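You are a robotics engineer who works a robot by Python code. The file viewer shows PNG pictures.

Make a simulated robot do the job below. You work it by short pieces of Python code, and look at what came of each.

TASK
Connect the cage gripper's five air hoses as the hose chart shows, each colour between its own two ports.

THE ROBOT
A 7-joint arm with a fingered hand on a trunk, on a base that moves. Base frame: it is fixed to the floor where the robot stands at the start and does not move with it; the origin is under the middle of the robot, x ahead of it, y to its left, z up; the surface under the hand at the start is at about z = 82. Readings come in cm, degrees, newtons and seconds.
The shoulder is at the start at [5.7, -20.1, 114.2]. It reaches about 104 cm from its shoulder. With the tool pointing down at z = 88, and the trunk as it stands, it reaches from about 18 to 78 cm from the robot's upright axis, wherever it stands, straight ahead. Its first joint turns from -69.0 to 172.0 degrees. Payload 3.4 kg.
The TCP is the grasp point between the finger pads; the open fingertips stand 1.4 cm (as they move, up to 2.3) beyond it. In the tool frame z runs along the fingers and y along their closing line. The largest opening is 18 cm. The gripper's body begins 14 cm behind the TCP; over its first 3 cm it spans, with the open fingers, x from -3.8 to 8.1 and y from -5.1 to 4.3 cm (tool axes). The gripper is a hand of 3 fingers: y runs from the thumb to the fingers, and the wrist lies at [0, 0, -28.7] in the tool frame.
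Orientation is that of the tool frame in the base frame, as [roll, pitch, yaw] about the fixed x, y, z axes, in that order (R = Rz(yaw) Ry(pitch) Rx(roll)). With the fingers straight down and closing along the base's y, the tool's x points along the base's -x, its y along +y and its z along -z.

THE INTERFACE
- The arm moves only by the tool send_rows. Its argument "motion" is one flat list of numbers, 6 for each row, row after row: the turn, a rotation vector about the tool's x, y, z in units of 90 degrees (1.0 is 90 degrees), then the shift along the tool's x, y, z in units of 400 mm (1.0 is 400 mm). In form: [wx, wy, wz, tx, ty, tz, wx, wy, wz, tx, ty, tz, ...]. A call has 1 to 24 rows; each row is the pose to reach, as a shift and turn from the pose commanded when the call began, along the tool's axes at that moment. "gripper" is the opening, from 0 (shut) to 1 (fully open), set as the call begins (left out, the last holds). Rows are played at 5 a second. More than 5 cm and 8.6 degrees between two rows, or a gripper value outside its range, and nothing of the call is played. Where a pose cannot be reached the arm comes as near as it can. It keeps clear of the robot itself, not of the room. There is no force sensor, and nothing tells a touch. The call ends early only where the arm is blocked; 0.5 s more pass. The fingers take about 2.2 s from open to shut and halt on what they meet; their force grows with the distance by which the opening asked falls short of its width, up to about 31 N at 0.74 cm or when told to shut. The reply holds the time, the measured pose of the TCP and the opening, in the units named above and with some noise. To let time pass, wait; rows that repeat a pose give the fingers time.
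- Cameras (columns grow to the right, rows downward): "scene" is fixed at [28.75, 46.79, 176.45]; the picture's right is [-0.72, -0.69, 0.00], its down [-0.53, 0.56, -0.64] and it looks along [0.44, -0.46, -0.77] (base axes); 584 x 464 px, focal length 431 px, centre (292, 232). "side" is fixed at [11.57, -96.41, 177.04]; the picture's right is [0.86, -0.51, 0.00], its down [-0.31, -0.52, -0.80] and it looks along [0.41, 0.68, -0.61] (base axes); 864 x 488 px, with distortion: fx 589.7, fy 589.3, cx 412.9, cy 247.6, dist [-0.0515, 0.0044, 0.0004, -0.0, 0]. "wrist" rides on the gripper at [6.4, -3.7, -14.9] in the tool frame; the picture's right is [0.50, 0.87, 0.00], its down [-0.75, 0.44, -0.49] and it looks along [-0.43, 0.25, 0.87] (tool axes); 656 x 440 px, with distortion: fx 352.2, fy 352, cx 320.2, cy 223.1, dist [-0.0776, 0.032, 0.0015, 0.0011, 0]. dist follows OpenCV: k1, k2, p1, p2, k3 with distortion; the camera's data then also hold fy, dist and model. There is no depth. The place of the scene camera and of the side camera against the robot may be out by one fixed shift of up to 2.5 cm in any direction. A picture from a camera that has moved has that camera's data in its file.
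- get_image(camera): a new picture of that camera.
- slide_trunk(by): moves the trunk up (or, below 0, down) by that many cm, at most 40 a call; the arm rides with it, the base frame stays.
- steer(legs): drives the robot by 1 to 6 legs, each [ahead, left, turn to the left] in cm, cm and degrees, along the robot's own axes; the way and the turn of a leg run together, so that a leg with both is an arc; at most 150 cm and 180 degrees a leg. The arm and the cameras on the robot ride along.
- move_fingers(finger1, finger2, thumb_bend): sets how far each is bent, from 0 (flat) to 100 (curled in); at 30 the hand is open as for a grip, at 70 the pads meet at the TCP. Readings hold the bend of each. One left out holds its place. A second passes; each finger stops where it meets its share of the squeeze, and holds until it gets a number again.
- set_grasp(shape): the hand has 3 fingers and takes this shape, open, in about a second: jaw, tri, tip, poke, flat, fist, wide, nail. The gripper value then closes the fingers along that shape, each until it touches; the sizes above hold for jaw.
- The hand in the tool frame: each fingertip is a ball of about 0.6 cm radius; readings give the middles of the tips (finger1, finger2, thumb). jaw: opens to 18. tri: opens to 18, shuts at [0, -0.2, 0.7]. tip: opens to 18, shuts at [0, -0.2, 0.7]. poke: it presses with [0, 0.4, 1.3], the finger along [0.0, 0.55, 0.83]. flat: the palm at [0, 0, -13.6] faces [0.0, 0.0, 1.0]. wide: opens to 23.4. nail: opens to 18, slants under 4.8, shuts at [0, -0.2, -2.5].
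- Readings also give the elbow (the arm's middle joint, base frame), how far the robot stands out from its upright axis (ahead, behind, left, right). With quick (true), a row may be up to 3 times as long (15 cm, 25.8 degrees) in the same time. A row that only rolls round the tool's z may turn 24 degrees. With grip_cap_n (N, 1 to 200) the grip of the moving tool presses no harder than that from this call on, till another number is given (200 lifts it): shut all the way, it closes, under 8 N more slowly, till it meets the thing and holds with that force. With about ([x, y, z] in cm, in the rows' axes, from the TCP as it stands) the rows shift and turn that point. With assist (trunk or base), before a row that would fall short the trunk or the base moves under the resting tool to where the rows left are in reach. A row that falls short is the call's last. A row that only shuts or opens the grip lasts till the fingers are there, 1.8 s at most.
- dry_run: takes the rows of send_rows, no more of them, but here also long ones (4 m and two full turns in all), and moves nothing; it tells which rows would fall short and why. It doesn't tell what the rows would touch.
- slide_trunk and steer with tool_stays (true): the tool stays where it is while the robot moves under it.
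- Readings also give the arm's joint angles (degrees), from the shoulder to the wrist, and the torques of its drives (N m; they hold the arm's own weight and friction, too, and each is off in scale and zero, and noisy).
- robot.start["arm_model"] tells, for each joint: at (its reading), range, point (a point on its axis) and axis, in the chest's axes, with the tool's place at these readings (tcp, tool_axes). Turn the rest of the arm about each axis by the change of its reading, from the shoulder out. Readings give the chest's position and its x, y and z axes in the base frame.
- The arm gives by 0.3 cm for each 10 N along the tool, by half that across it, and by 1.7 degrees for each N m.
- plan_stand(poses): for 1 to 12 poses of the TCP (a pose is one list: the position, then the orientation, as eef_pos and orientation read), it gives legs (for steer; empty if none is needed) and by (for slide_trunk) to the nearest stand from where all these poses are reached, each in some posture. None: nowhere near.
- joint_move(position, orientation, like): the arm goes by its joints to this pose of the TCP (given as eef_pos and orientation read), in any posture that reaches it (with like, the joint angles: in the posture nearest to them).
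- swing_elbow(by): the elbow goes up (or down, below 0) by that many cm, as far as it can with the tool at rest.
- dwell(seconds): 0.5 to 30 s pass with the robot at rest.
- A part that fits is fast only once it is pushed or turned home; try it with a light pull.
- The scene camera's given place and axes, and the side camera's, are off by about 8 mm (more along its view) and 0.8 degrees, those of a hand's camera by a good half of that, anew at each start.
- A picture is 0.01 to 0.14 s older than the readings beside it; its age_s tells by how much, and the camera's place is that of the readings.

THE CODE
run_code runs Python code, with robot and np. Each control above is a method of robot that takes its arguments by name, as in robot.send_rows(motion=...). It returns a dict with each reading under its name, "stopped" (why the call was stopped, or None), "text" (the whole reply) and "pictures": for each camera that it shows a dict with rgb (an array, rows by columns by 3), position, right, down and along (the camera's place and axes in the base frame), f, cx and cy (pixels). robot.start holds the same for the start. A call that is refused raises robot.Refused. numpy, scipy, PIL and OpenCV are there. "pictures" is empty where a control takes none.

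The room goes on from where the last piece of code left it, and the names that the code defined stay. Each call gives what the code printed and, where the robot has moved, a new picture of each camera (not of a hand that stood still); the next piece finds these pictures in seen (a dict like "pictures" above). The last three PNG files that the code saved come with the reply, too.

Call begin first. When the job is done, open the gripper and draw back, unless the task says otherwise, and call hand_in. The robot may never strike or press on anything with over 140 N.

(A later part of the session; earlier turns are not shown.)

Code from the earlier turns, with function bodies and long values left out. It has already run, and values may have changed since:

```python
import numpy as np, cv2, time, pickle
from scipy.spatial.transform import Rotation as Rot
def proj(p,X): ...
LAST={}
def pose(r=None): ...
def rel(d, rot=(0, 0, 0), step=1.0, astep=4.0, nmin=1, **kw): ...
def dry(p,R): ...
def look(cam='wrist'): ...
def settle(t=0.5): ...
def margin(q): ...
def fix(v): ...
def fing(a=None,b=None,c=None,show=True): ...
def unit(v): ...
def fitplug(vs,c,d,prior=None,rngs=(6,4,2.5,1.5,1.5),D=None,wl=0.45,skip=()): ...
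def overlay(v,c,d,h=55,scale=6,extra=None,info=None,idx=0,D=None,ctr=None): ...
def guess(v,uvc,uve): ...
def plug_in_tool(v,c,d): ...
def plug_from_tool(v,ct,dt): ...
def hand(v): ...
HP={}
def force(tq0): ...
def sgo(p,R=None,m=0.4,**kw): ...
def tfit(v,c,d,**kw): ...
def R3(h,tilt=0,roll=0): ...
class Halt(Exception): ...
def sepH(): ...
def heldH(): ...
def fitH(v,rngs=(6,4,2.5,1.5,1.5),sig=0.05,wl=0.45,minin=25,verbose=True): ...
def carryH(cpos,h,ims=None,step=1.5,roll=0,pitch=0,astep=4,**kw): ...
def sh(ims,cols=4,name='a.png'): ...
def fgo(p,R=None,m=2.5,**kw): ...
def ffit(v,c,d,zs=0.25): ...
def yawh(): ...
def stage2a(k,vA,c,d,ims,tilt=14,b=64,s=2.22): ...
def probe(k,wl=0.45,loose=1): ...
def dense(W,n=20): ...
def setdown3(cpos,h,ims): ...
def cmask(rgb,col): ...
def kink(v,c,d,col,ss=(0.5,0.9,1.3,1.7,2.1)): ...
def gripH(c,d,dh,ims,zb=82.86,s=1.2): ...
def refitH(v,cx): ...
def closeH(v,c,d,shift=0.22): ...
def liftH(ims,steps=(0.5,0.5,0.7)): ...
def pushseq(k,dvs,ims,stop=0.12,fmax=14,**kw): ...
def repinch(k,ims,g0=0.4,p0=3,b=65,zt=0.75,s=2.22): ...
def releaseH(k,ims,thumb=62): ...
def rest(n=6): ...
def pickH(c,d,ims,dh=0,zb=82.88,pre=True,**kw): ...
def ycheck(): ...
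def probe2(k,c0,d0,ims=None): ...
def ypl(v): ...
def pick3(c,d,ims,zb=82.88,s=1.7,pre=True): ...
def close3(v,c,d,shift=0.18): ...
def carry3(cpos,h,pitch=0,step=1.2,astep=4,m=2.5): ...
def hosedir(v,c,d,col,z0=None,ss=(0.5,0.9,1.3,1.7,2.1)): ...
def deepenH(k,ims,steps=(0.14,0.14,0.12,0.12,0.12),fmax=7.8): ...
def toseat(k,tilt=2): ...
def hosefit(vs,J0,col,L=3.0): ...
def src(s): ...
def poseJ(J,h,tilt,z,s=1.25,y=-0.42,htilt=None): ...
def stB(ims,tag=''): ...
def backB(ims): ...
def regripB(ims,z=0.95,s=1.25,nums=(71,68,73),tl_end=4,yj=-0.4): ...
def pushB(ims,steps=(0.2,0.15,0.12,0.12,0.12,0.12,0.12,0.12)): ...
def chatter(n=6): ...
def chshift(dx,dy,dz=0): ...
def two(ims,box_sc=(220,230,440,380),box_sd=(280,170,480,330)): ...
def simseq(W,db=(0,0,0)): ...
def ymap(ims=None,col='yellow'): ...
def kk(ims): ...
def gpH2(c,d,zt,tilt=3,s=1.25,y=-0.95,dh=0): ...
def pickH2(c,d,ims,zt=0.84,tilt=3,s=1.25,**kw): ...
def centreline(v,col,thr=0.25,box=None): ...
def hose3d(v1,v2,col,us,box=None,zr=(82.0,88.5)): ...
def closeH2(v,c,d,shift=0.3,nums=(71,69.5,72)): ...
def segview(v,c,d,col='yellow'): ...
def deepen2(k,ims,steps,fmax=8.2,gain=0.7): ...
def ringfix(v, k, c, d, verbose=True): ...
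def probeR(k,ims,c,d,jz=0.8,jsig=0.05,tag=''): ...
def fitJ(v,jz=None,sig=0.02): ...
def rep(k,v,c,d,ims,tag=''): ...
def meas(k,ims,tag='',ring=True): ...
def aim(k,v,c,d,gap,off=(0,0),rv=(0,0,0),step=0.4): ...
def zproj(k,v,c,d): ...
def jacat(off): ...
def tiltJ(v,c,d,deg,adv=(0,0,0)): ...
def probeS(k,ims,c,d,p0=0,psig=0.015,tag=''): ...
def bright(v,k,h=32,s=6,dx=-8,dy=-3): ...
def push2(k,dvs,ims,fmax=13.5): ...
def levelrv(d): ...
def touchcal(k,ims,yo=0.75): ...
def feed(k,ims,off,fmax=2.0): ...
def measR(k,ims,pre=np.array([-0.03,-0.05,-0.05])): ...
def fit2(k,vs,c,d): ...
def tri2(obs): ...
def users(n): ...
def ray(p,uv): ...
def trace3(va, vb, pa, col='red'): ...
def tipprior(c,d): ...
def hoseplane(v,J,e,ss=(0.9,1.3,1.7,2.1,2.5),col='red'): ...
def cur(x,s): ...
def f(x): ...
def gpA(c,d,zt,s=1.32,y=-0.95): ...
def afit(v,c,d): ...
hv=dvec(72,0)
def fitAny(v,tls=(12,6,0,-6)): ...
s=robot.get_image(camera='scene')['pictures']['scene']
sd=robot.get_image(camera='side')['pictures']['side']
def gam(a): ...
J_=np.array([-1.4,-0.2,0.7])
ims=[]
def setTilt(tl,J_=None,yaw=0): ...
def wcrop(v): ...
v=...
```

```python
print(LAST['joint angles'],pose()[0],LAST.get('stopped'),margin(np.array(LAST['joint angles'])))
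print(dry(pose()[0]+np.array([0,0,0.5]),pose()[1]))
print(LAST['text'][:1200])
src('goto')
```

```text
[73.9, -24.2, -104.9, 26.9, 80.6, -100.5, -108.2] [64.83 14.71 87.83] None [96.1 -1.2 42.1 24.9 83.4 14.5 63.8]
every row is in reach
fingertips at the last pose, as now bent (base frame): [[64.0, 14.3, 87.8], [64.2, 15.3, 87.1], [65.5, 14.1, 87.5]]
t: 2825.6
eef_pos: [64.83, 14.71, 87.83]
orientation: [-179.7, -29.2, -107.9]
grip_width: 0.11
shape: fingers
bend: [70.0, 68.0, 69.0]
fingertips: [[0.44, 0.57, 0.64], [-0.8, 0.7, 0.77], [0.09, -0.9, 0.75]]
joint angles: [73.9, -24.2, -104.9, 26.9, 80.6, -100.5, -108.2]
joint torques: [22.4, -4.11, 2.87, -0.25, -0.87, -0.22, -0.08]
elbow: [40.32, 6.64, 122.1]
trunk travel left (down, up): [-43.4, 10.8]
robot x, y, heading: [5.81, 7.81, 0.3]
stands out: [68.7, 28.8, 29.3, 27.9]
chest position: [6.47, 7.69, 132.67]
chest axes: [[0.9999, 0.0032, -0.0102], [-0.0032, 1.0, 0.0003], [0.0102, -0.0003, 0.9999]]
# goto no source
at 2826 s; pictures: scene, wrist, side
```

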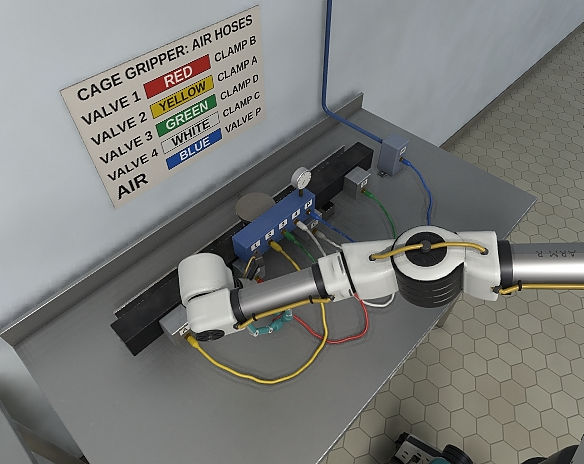

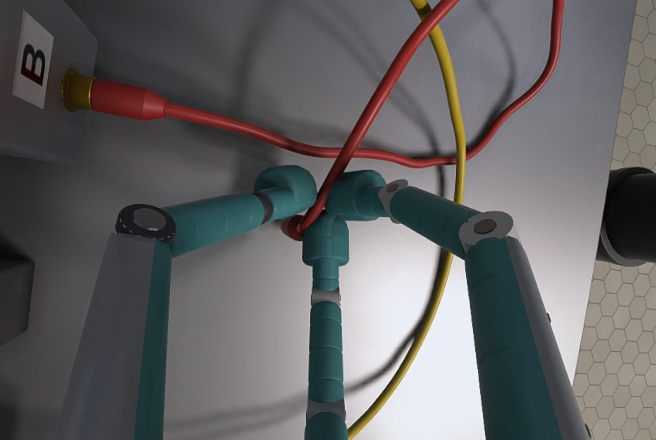

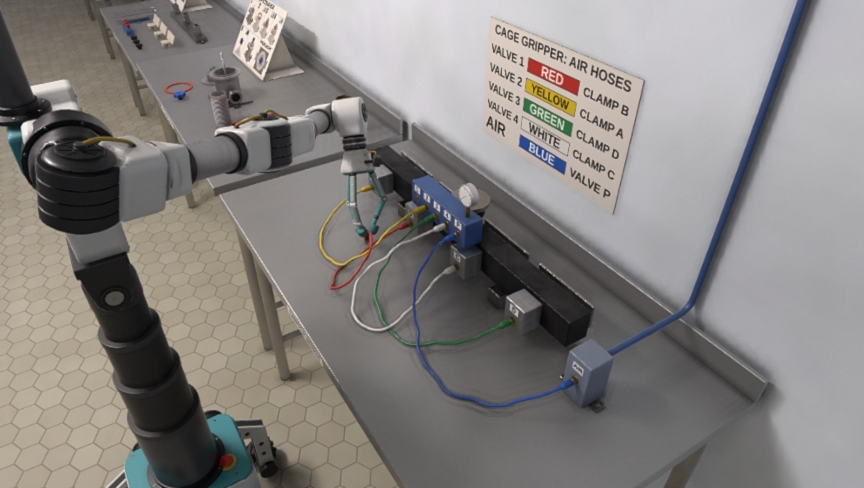

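```python
ims=[]
def mv(p,h,tl=0,step=1.0,astep=3):
    if not fgo(np.array(p,float),R3(h,tl),m=0.3,step=step,astep=astep): raise Halt('move')
    rest(); print('   sep %.2f'%sepH(),np.ravel(LAST['fingertips'])); v=fix(look()); ims.append(wcrop(v))
    if not heldH(): raise Halt('grip lost')
    return v
try:
    v=mv((63.5,12,94),62,-15)
    v=mv((60,5,100),28,-3)
    v=mv((54,-8,103),0,0)
except Halt as e: print('HALT',e)
sh(ims,4)
```

```text
sim [ 81.   4. -93.  75.  84. -99. -81.] (4.5, 'top') 0.001
   at [63.4 12.1 93.9] [77.9, 4.1, -88.8, 75.0, 80.1, -101.6, -80.5] [45.71, -11.59, 124.44] [(10.9, 'top'), (32.4, 'wall')]
   sep 1.54 [ 0.44  0.57  0.64 -0.8   0.7   0.77  0.09 -0.9   0.75]
sim [ 76.  26. -79. 104.  81. -99. -42.] (11.5, 'top') 0.000
   at [59.9  4.9 99.9] [77.6, 26.1, -80.0, 104.3, 82.0, -99.0, -40.8] [43.46, -26.26, 125.32] [(16.8, 'top'), (37.9, 'wall')]
   sep 1.54 [ 0.44  0.57  0.64 -0.8   0.7   0.77  0.09 -0.9   0.75]
sim [ 76.  49. -74. 125.  85. -99. -15.] (17.1, 'top') 0.000
   at [ 54.1  -8.  103. ] [76.1, 48.4, -74.8, 125.3, 84.6, -99.3, -14.6] [35.58, -39.13, 126.58] [(20.2, 'top'), (44.2, 'wall')]
   sep 1.52 [ 0.44  0.57  0.64 -0.68  0.68  0.79  0.09 -0.9   0.75]
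at 2839 s; pictures: scene, wrist, side, a.png
```

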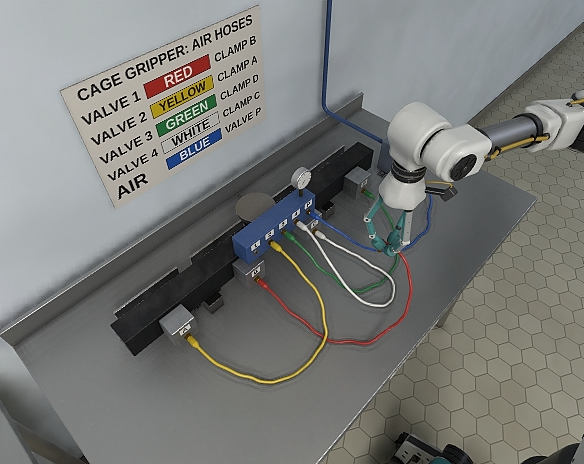

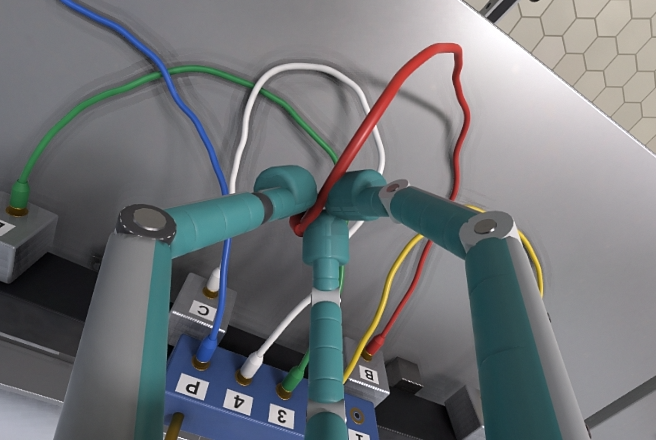

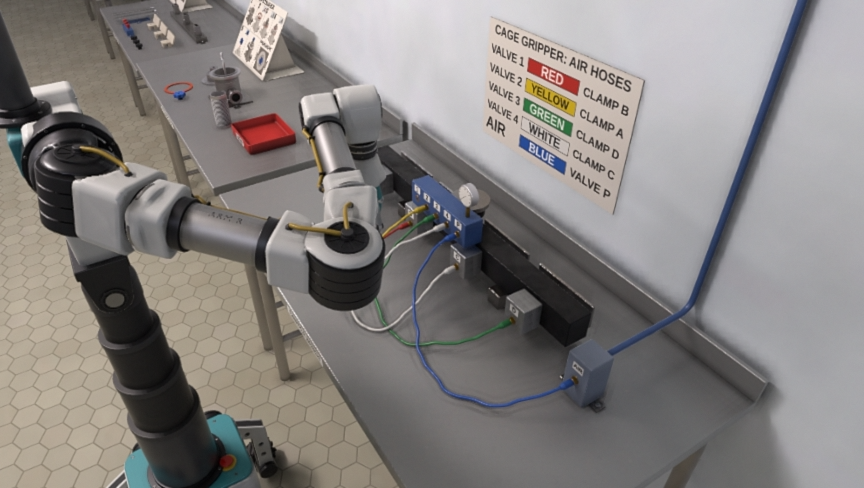

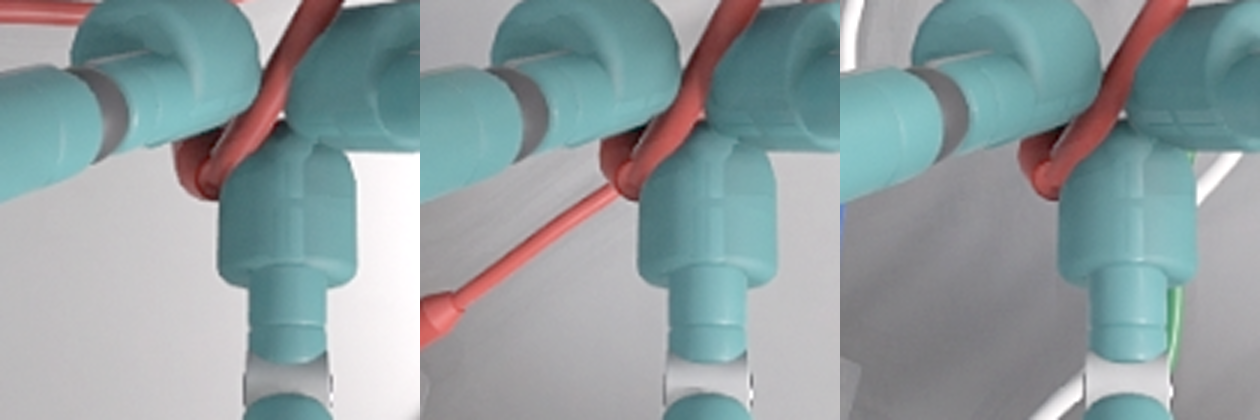

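```python
ims=[]
try:
    v=mv((50,-16,100),-27,0)
    v=mv((47,-22,96),-55,0)
    v=mv((45.5,-28.5,89),-85,0)
except Halt as e: print('HALT',e)
sh(ims,4)
```

```text
sim [ 70.  63. -74. 132.  82. -94.   5.] (17.0, 'top') 0.000
   at [ 49.9 -16.  100. ] [70.0, 62.5, -73.7, 132.7, 81.8, -94.9, 5.7] [27.73, -45.2, 126.56] [(17.3, 'top'), (46.9, 'leg')]
   sep 1.52 [ 0.45  0.56  0.64 -0.68  0.68  0.79  0.09 -0.9   0.75]
sim [ 63.  73. -75. 134.  77. -87.  26.] (13.0, 'top') 0.000
   at [ 47.3 -22.   96. ] [63.9, 72.6, -75.8, 135.1, 76.1, -87.8, 26.9] [21.33, -48.12, 127.35] [(13.2, 'top'), (39.6, 'leg')]
   sep 1.52 [ 0.45  0.56  0.64 -0.68  0.68  0.79  0.09 -0.9   0.75]
sim [ 56.  79. -79. 129.  70. -76.  47.] (6.0, 'top') 0.000
   at [ 45.5 -28.4  89. ] [54.7, 78.9, -78.3, 129.9, 69.8, -76.8, 48.1] [17.21, -49.38, 127.6] [(6.2, 'top'), (30.5, 'leg')]
   sep 1.52 [ 0.45  0.56  0.64 -0.68  0.68  0.79  0.09 -0.9   0.75]
at 2850 s; pictures: scene, wrist, side, a.png
```

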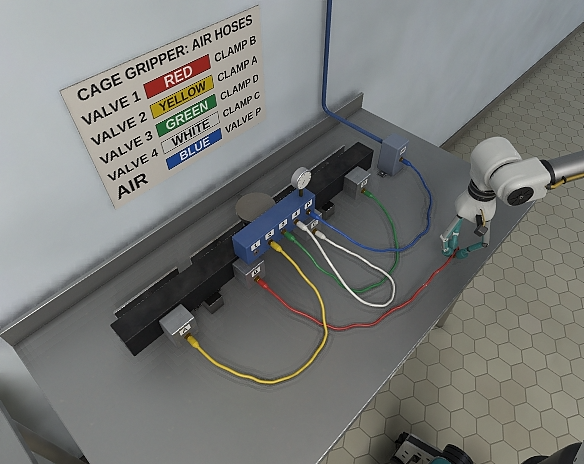

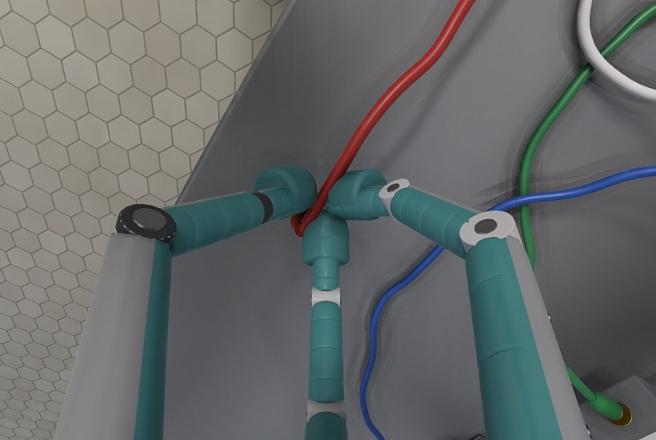

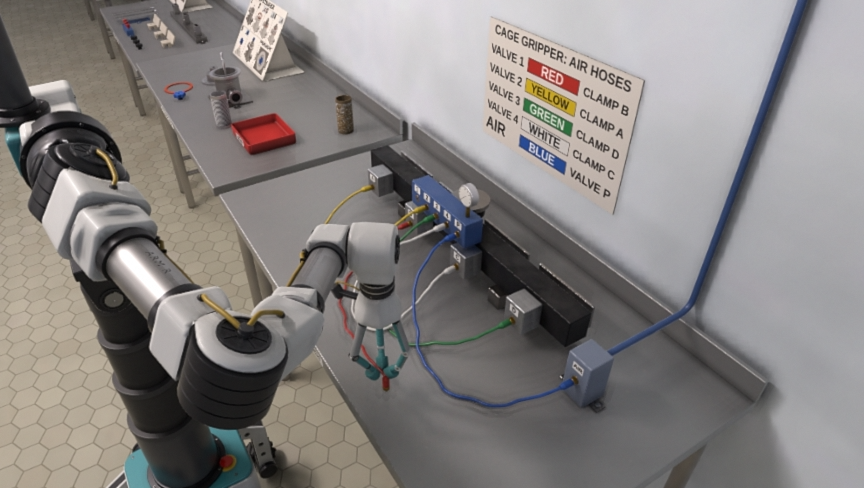

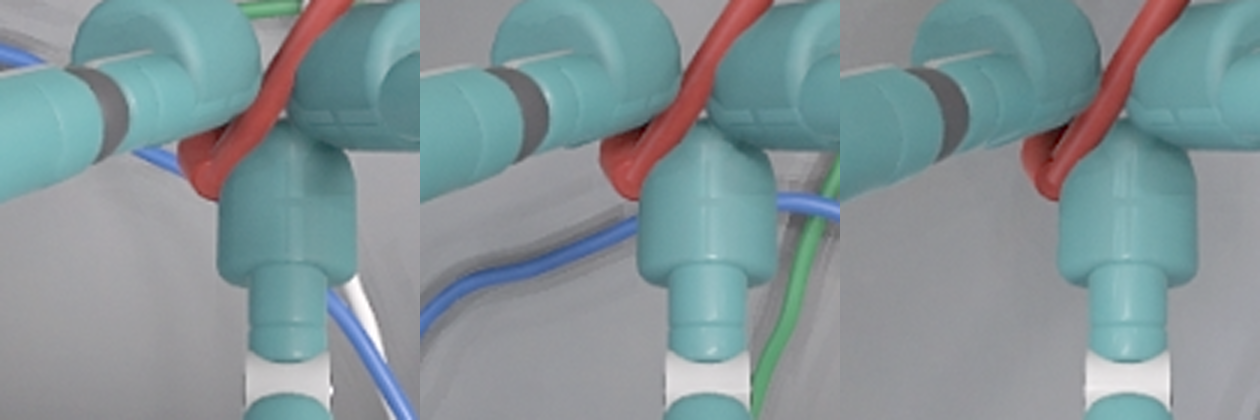

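```python
ims=[]
try:
    v=mv((44.8,-28.6,87.6),-90,0,step=0.5)
    t,R=hand(v); J=t+R@HP['ref']; print(J); tq=np.array(LAST['joint torques'])
    cur_=J.copy(); tip=np.array([J[0],J[1],82.26])
    for th in (12,25,40,55,68,78,82):
        Jn=tip+np.array([0,4.34*np.sin(np.radians(th))+0.8*th/82,4.34*np.cos(np.radians(th))]); Jn[2]=max(Jn[2],82.87)
        rel(Jn-cur_,step=0.35); cur_=Jn
        if th in (25,55,82): rest(); v=fix(look()); ims.append(wcrop(v)); print(th,hand(v)[0],force(tq)[:3])
    setTilt(0); c,d=plug_from_tool(v,HP['c'],HP['d']); c,d=tfit(v,c,d); ims.append(cv2.resize(overlay(v,c,d,70,3),(420,420))); kink(v,c,d,'red'); a,b=plug_in_tool(v,c,d); print(a-3.6*b,b)
except Halt as e: print('HALT',e)
sh(ims[1:],4)
```

```text
sim [ 53.  79. -79. 129.  68. -74.  53.] (4.6, 'top') 0.000
   at [ 45.  -28.6  87.5] [52.6, 79.2, -79.3, 130.3, 66.6, -74.8, 53.8] [16.69, -49.46, 126.76] [(4.7, 'top'), (29.8, 'leg')]
   sep 1.52 [ 0.45  0.56  0.64 -0.68  0.68  0.79  0.09 -0.9   0.75]
[ 44.834 -30.022  86.782]
25 [ 44.953 -26.58   86.874] [-0.043  0.116 -0.71 ]
55 [ 44.897 -24.507  85.38 ] [-0.219  0.53   0.822]
82 [ 44.836 -23.479  83.529] [-0.547  0.797  1.797]
table plug [ 44.624 -28.663  82.587] [-92.847  -0.594] inl 53 54
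kink 4.9 off0 -0.02 [-0.1  -0.09 -0.06 -0.13 -0.25] w [0.48 0.54 0.45 0.48 0.45]
[-1.587 -0.037  0.908] [-0.999 -0.05   0.012]
at 2862 s; pictures: scene, wrist, side, a.png
```

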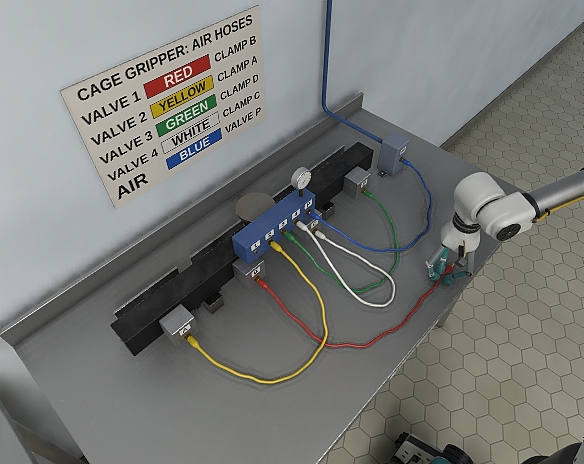

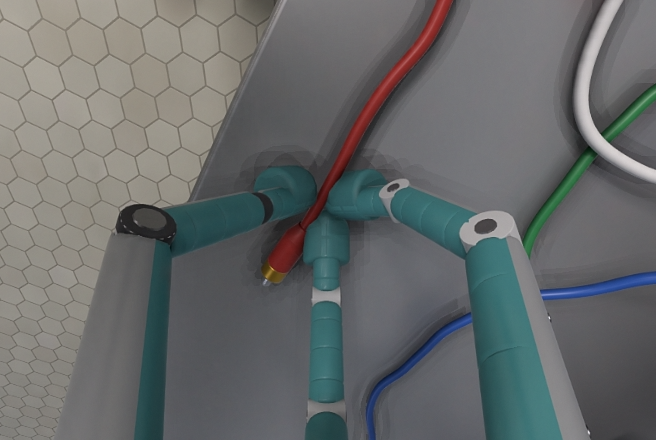

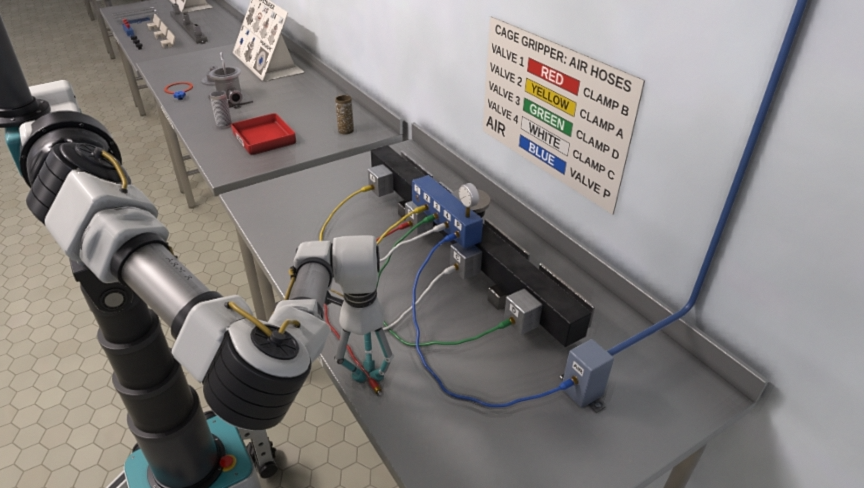

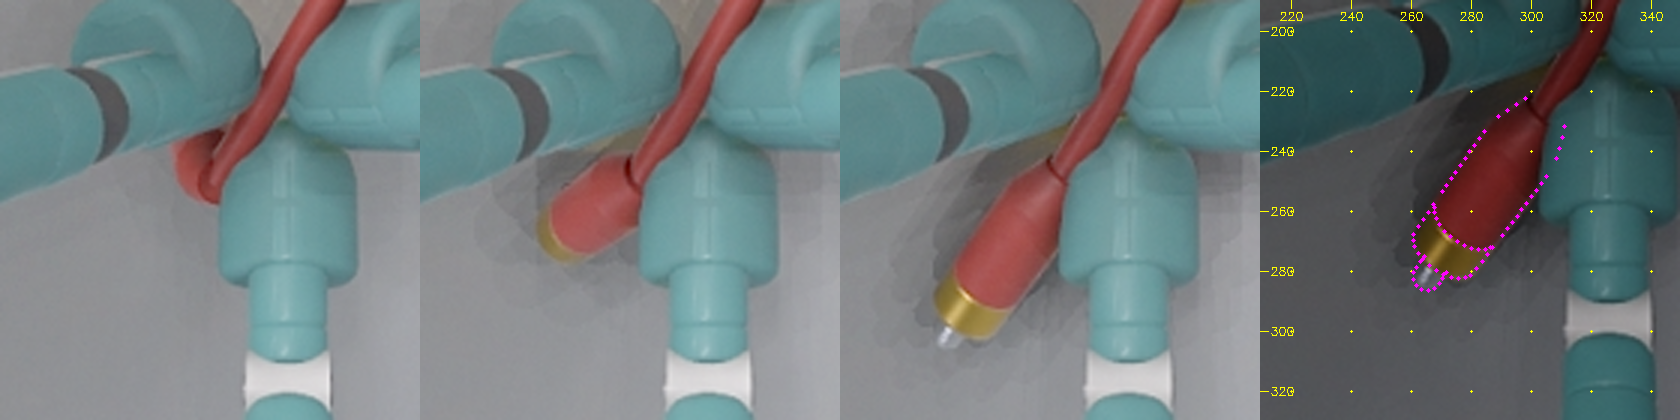

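```python
ims=[]
try:
    fing(69,69,66); fing(69,69,62); settle(); v=fix(look()); ims.append(wcrop(v))
    rel([0,0,2.3],step=0.5); rest(); settle(); v=fix(look()); ims.append(wcrop(v))
    c,d=tfit(v,c,d); kink(v,c,d,'red'); ims.append(cv2.resize(overlay(v,c,d,70,3),(420,420)))
except Halt as e: print('HALT',e)
sh(ims,4)
```

```text
(69, 69, 66) [[0.85, 0.48, 0.72], [-0.81, 0.57, 0.79], [0.05, -1.5, 0.67]] [69.0, 69.0, 66.0] None
(69, 69, 62) [[0.85, 0.48, 0.72], [-0.81, 0.57, 0.79], [0.02, -2.4, 0.75]] [69.0, 69.0, 62.0] None
table plug [ 44.402 -29.155  82.684] [-93.688   0.085] inl 21 24
kink 28.4 off0 0.30 [-0.16 -0.16 -0.19 -0.3  -1.17] w [1.5  1.8  1.77 1.56 0.09]
at 2867 s; pictures: scene, wrist, side, a.png
```

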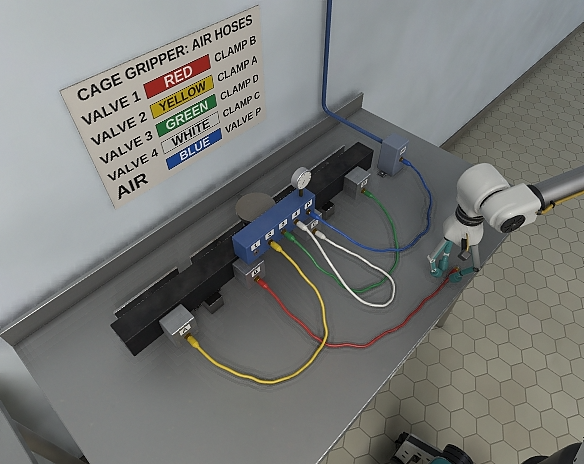

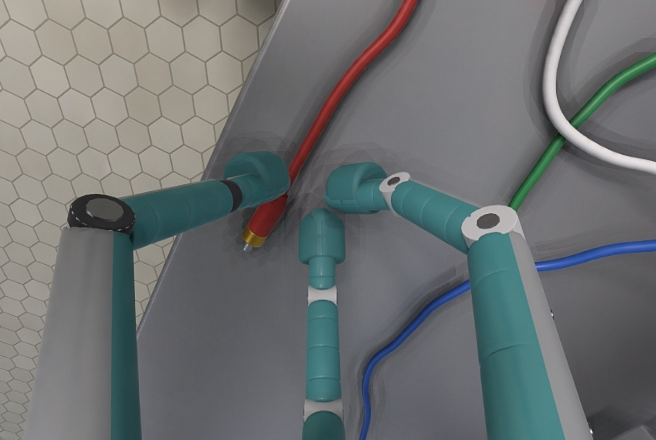

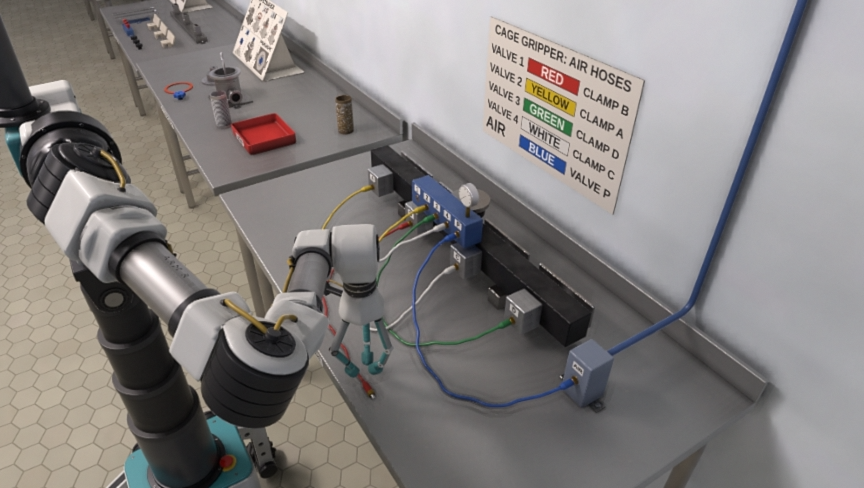

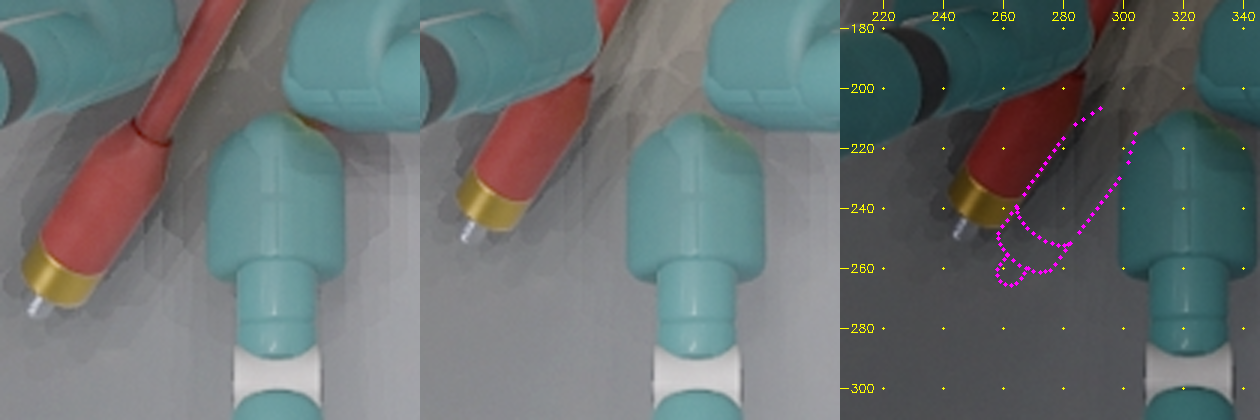

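```python
ims=[]
try:
    c,d=guess(v,(253,241),(282,193)); c,d=tfit(v,c,d,rngs=(4,2.5,1.5,1.5))
    p,R=gpH2(c,d,3.3,0,1.32)
    if not sgo(p,R,step=1.0): raise Halt('m')
    rest(); settle(); v=fix(look()); c,d=tfit(v,c,d); kink(v,c,d,'red'); ims.append(overlay(v,c,d,70,5))
except Halt as e: print('HALT',e)
sh(ims,4)
```

```text
table plug [ 43.091 -28.678  82.657] [-92.703  -0.056] inl 54 55
table plug [ 43.084 -28.697  82.626] [-92.754  -0.04 ] inl 56 60
kink 3.9 off0 -0.02 [-0.06 -0.07 -0.12 -0.13 -0.16] w [0.51 0.54 0.54 0.54 0.57]
at 2869 s; pictures: scene, wrist, side, a.png
```

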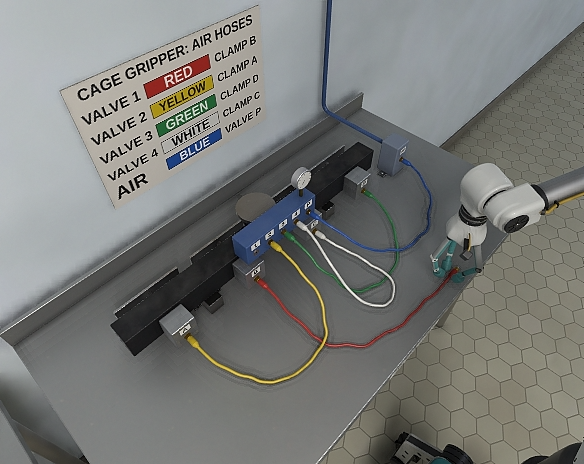

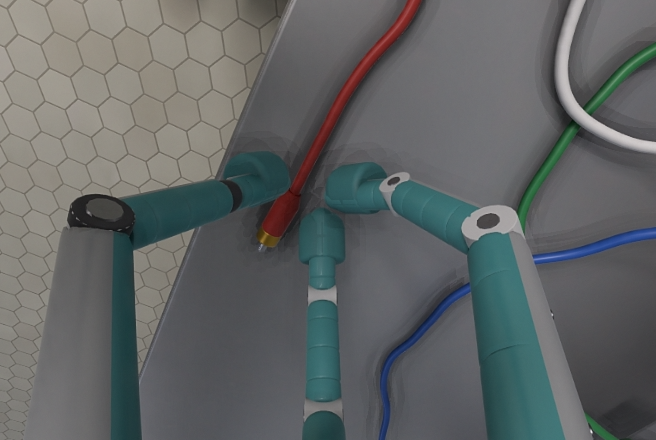

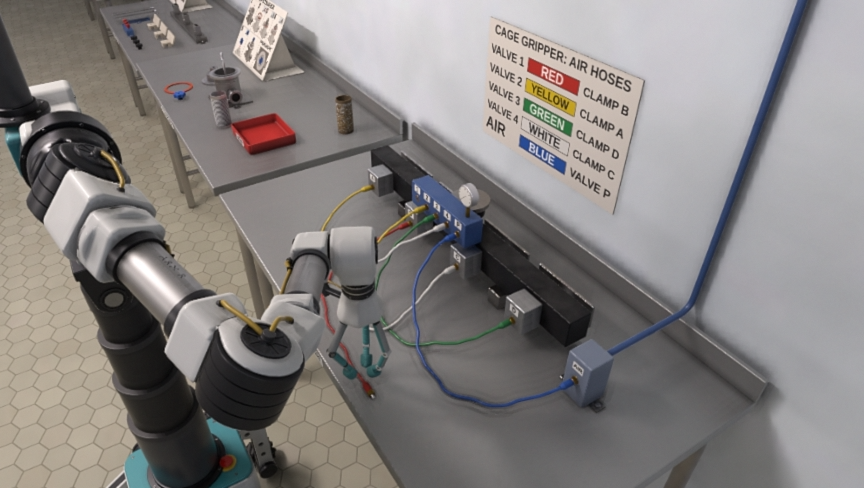

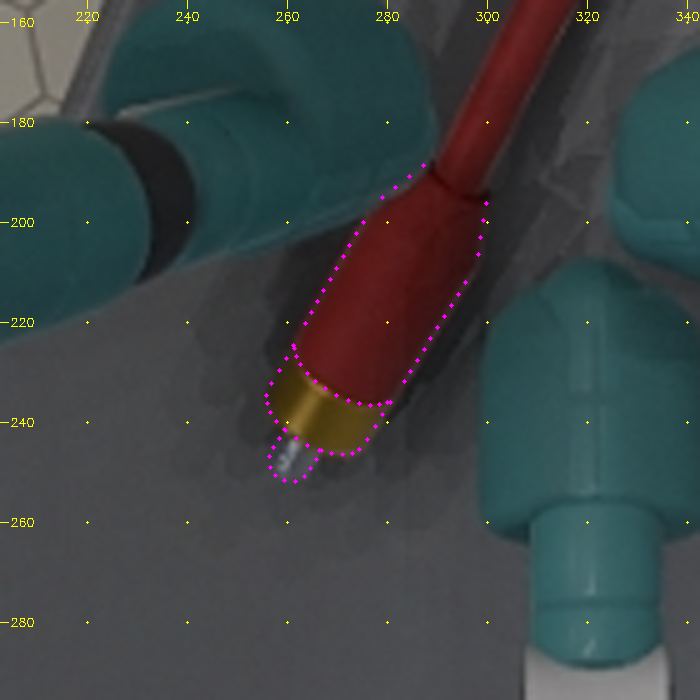

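```python
ims=[]
try:
    for z in (1.7,0.95,0.80):
        p,R=gpH2(c,d,z,0,1.30,dh=1.5); t,Rh=hand(v); rv=Rot.from_matrix(R@Rh.T).as_rotvec(degrees=True)
        rel(p-t,rv if z>1.5 else (0,0,0),step=0.4); rest(); settle(); settle(); v=fix(look()); c,d=tfit(v,c,d,rngs=(4,2.5,1.5,1.5))
        if z>1.5: tq=np.array(LAST['joint torques'])
        a,b=plug_in_tool(v,c,d); print('  J in tool',np.round(a-3.6*b,2),np.round(b,3),'tcp',np.round(hand(v)[0],2),'F',np.round(force(tq)[:3],1),np.ravel(LAST['fingertips']))
    ims.append(overlay(v,c,d,70,4)); kink(v,c,d,'red')
except Halt as e: print('HALT',e)
sh(ims,2)
```

```text
table plug [ 43.182 -28.703  82.589] [-92.605   0.08 ] inl 60 60
  J in tool [-1.26 -0.96  1.72] [-1.    -0.021 -0.001] tcp [ 44.33 -23.87  84.3 ] F [0. 0. 0.] [ 0.85  0.48  0.72 -0.81  0.57  0.79  0.02 -2.4   0.75]
table plug [ 43.174 -28.72   82.63 ] [-92.586   0.105] inl 60 60
  J in tool [-1.35 -0.87  0.99] [-1.    -0.02  -0.001] tcp [ 44.24 -23.79  83.61] F [-0.2  0.1  0.5] [ 0.85  0.48  0.72 -0.81  0.57  0.79  0.02 -2.4   0.75]
table plug [ 43.066 -28.743  82.64 ] [-92.799   0.072] inl 58 60
  J in tool [-1.3  -0.98  0.81] [-1.    -0.024 -0.001] tcp [ 44.25 -23.87  83.45] F [-1.   0.2 -1.5] [ 0.78  0.39  0.65 -0.65  0.44  0.67  0.02 -2.4   0.75]
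kink 3.9 off0 -0.03 [-0.06 -0.09 -0.1  -0.15 -0.16] w [0.57 0.57 0.54 0.54 0.54]
at 2877 s; pictures: scene, wrist, side, a.png
```

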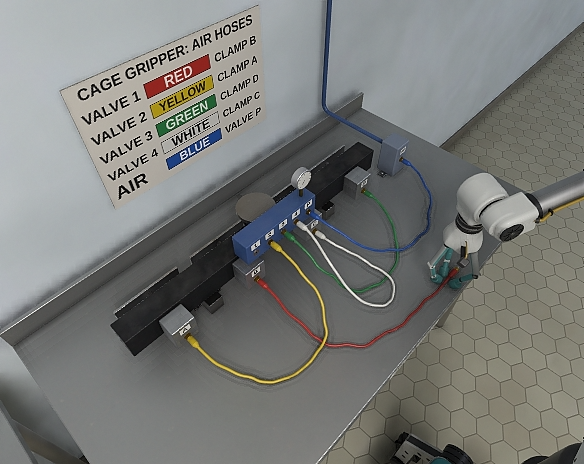

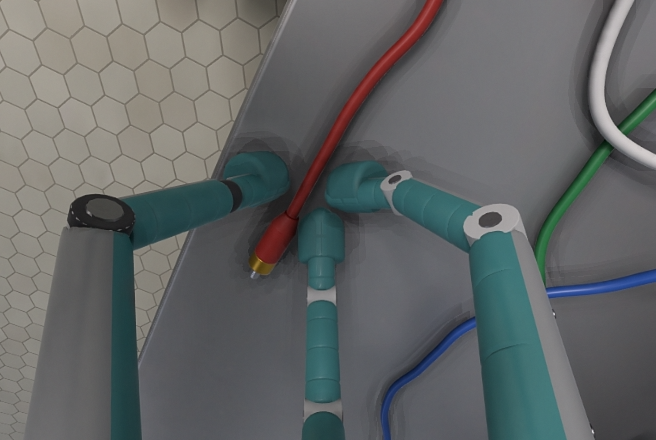

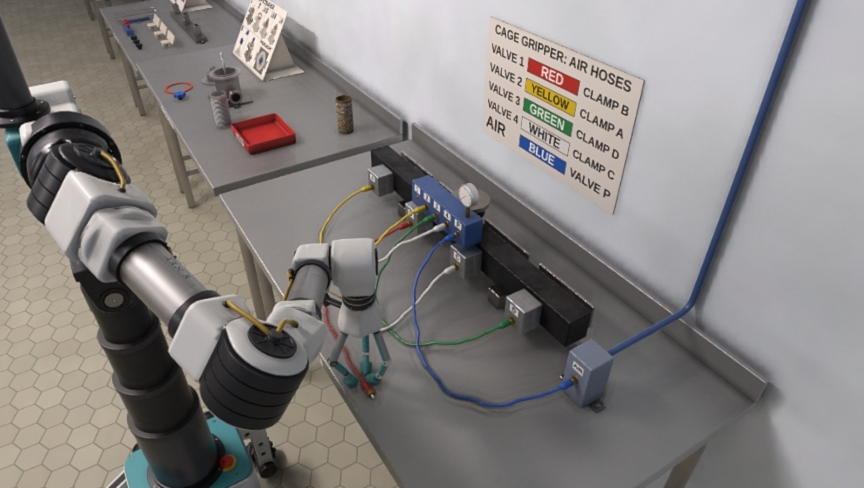

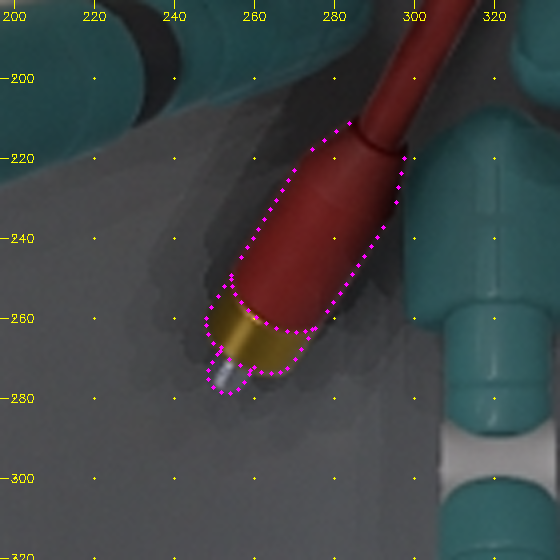

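```python
ims=[]
try:
    v,c,d=closeH2(v,c,d); ims.append(overlay(v,c,d,50,3))
    v,c,d=liftH(ims)
    chatter(3); print(np.ravel(LAST['fingertips']))
except Halt as e: print('HALT',e)
sh(ims,4)
```

```text
(71, 69.5, 72) [[0.29, 0.84, 0.59], [-0.74, 0.65, 0.77], [0.02, -0.8, 0.67]] [70.0, 69.0, 69.0] None
[[0.25, 0.75, 0.54], [-0.71, 0.45, 0.85], [-0.01, -0.86, 0.79]] sep 1.46
table plug [ 43.291 -28.558  82.676] [-90.295   0.022] inl 9 18
  grip in tool [-4.827 -0.605  0.853] [-1.     0.021  0.   ] joint [-1.227 -0.68   0.852]
t 2882.2 in hand c [-4.84 -0.43  1.08] jt [-1.26 -0.16  0.89] yaw/tilt -4.4 3.0 | world [ 43.46 -28.72  82.79] hp [-95.9  -3.1] inl 53 54 sep 1.60
t 2885.5 in hand c [-4.85 -0.44  1.09] jt [-1.27 -0.16  0.89] yaw/tilt -4.5 3.1 | world [ 43.4  -28.69  83.32] hp [-96.   -3.1] inl 54 54 sep 1.60
t 2887.1 in hand c [-4.85 -0.45  1.07] jt [-1.26 -0.15  0.89] yaw/tilt -4.7 2.8 | world [ 43.59 -28.71  84.06] hp [-96.3  -2.8] inl 53 54 sep 1.60
   chatter sd [0. 0. 0. 0. 0. 0. 0. 0. 0.]
[ 0.24  0.81  0.61 -0.76  0.78  0.78 -0.03 -0.8   0.68]
at 2889 s; pictures: scene, wrist, side, a.png
```

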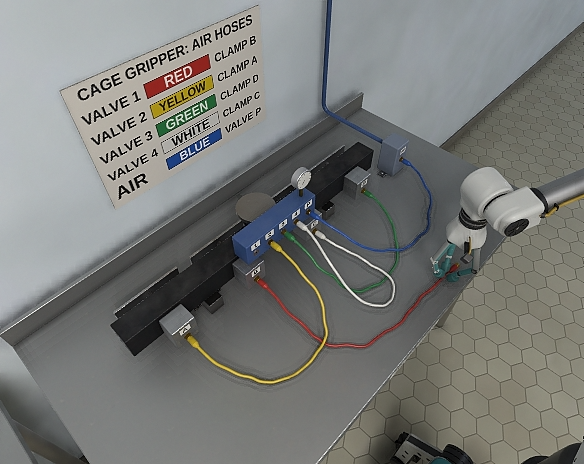

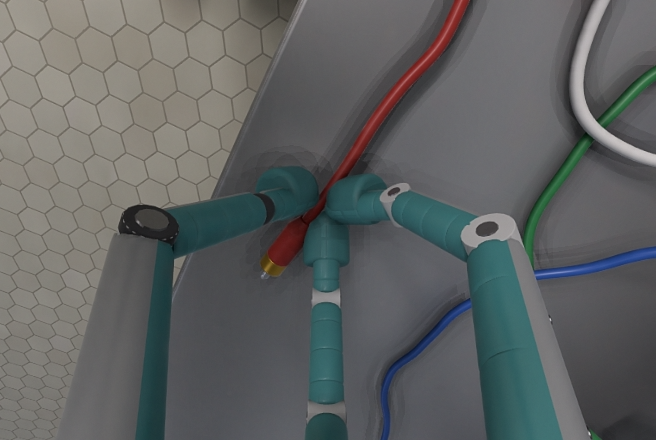

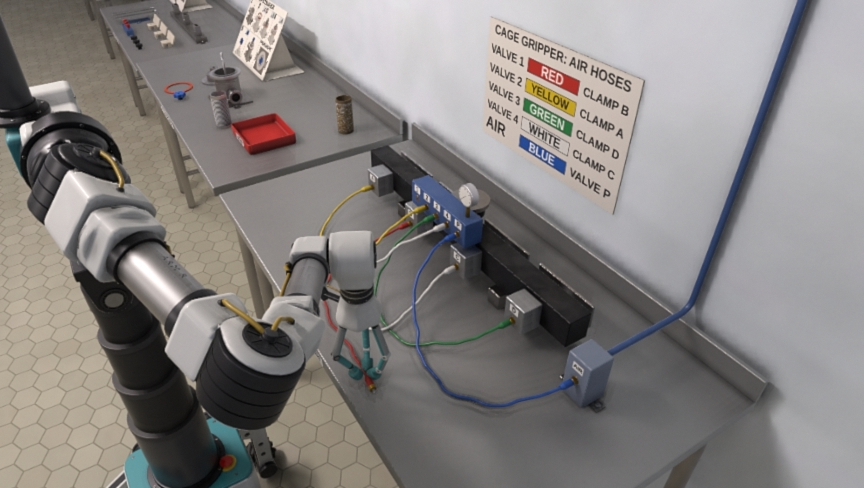

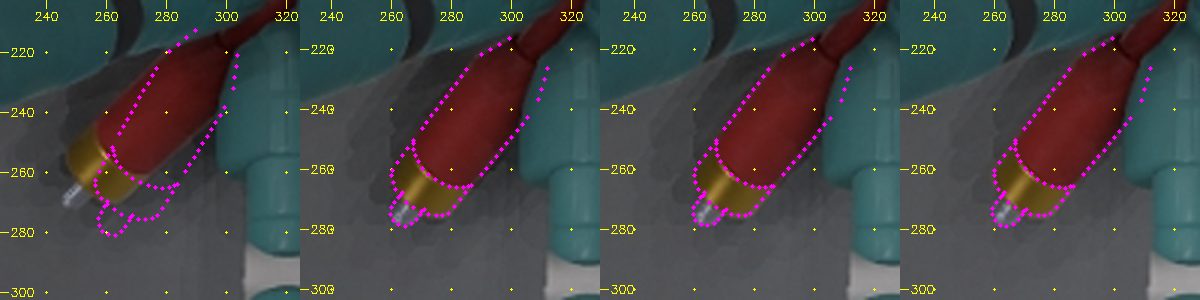

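```python
ims=[]
HP['ref']=np.array([-1.26,-0.13,0.82])
try:
    v=fix(look()); c,d=fitH(v)
    v,c,d=carryH((45,-27.5,89),-83,ims,step=1.0,astep=3)
    v,c,d=carryH((48,-24,95),-55,ims,step=1.0,astep=3)
    v,c,d=carryH((53,-17,100),-28,ims,step=1.0,astep=3)
    print(np.ravel(LAST['fingertips']))
except Halt as e: print('HALT',e)
sh(ims,4)
```

```text
t 2888.7 in hand c [-4.84 -0.44  1.07] jt [-1.26 -0.16  0.87] yaw/tilt -4.5 3.2 | world [ 43.58 -28.7   84.06] hp [-96.1  -3.2] inl 53 55 sep 1.60
t 2891.0 in hand c [-4.8  -0.56  0.99] jt [-1.23 -0.17  0.86] yaw/tilt -6.3 2.1 | world [ 44.82 -27.31  89.04] hp [-84.7   1.1] inl 54 55 sep 1.60
t 2893.5 in hand c [-4.77 -0.81  0.91] jt [-1.22 -0.21  0.85] yaw/tilt -9.6 0.9 | world [ 47.91 -24.36  95.14] hp [-58.1   1.5] inl 56 56 sep 1.60
t 2896.2 in hand c [-4.7  -0.97  0.69] jt [-1.18 -0.23  0.82] yaw/tilt -11.9 -2.0 | world [ 52.85 -16.99 100.25] hp [-30.2   2.7] inl 56 56 sep 1.60
[ 0.24  0.81  0.61 -0.77  0.79  0.78 -0.03 -0.8   0.68]
at 2896 s; pictures: scene, wrist, side, a.png
```

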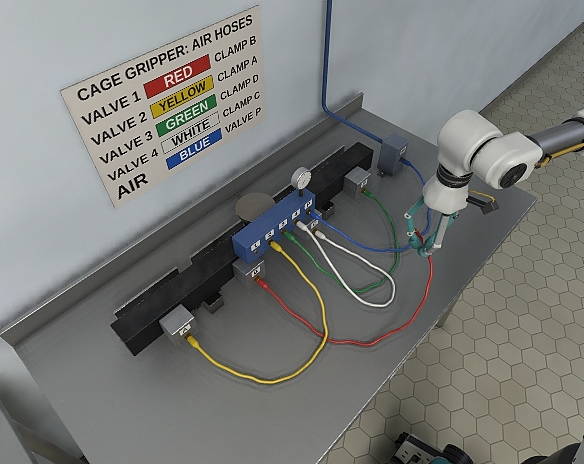

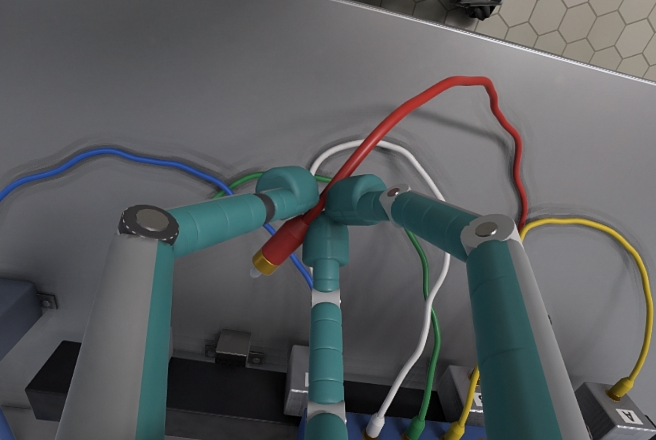

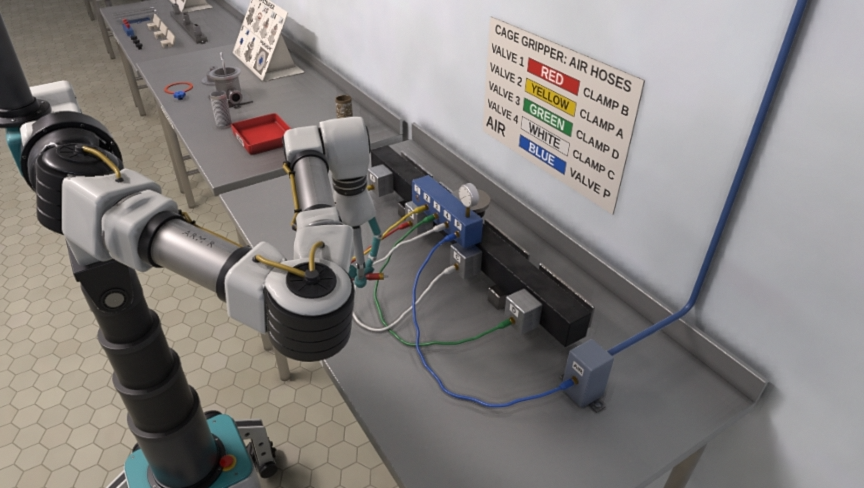

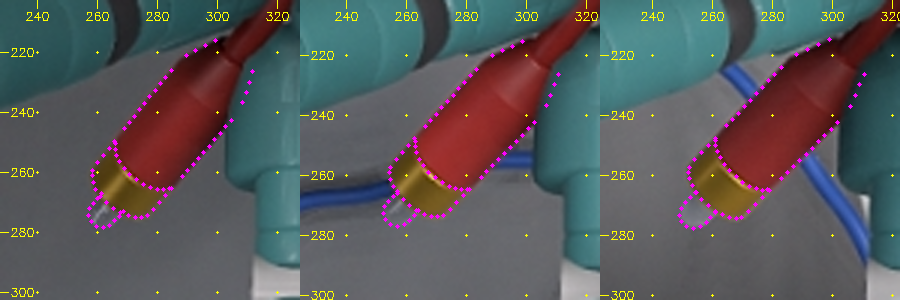

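```python
ims=[]
try:
    v,c,d=carryH((58,-9,103),-12,ims,step=1.0,astep=3)
    v,c,d=carryH((63,1,102),-3,ims,step=1.0,astep=3)
    v,c,d=carryH((68.5,8.5,99.5),0,ims,step=1.0,astep=3)
    print(np.ravel(LAST['fingertips']))
except Halt as e: print('HALT',e)
sh(ims,4)
```

```text
t 2898.6 in hand c [-4.72 -0.92  0.57] jt [-1.2  -0.22  0.84] yaw/tilt -11.1 -4.2 | world [ 58.07  -9.05 103.16] hp [-11.3   2.4] inl 53 53 sep 1.55
t 2902.0 in hand c [-4.73 -0.75  0.47] jt [-1.19 -0.19  0.83] yaw/tilt -9.0 -5.7 | world [ 62.99   1.   101.94] hp [-1.1  1.4] inl 52 55 sep 1.55
t 2904.6 in hand c [-4.71 -0.7   0.44] jt [-1.17 -0.18  0.81] yaw/tilt -8.5 -5.9 | world [68.47  8.65 99.47] hp [0.8 0.2] inl 51 54 sep 1.55
[ 0.28  0.71  0.6  -0.77  0.79  0.78 -0.03 -0.8   0.68]
at 2905 s; pictures: scene, wrist, side, a.png
```

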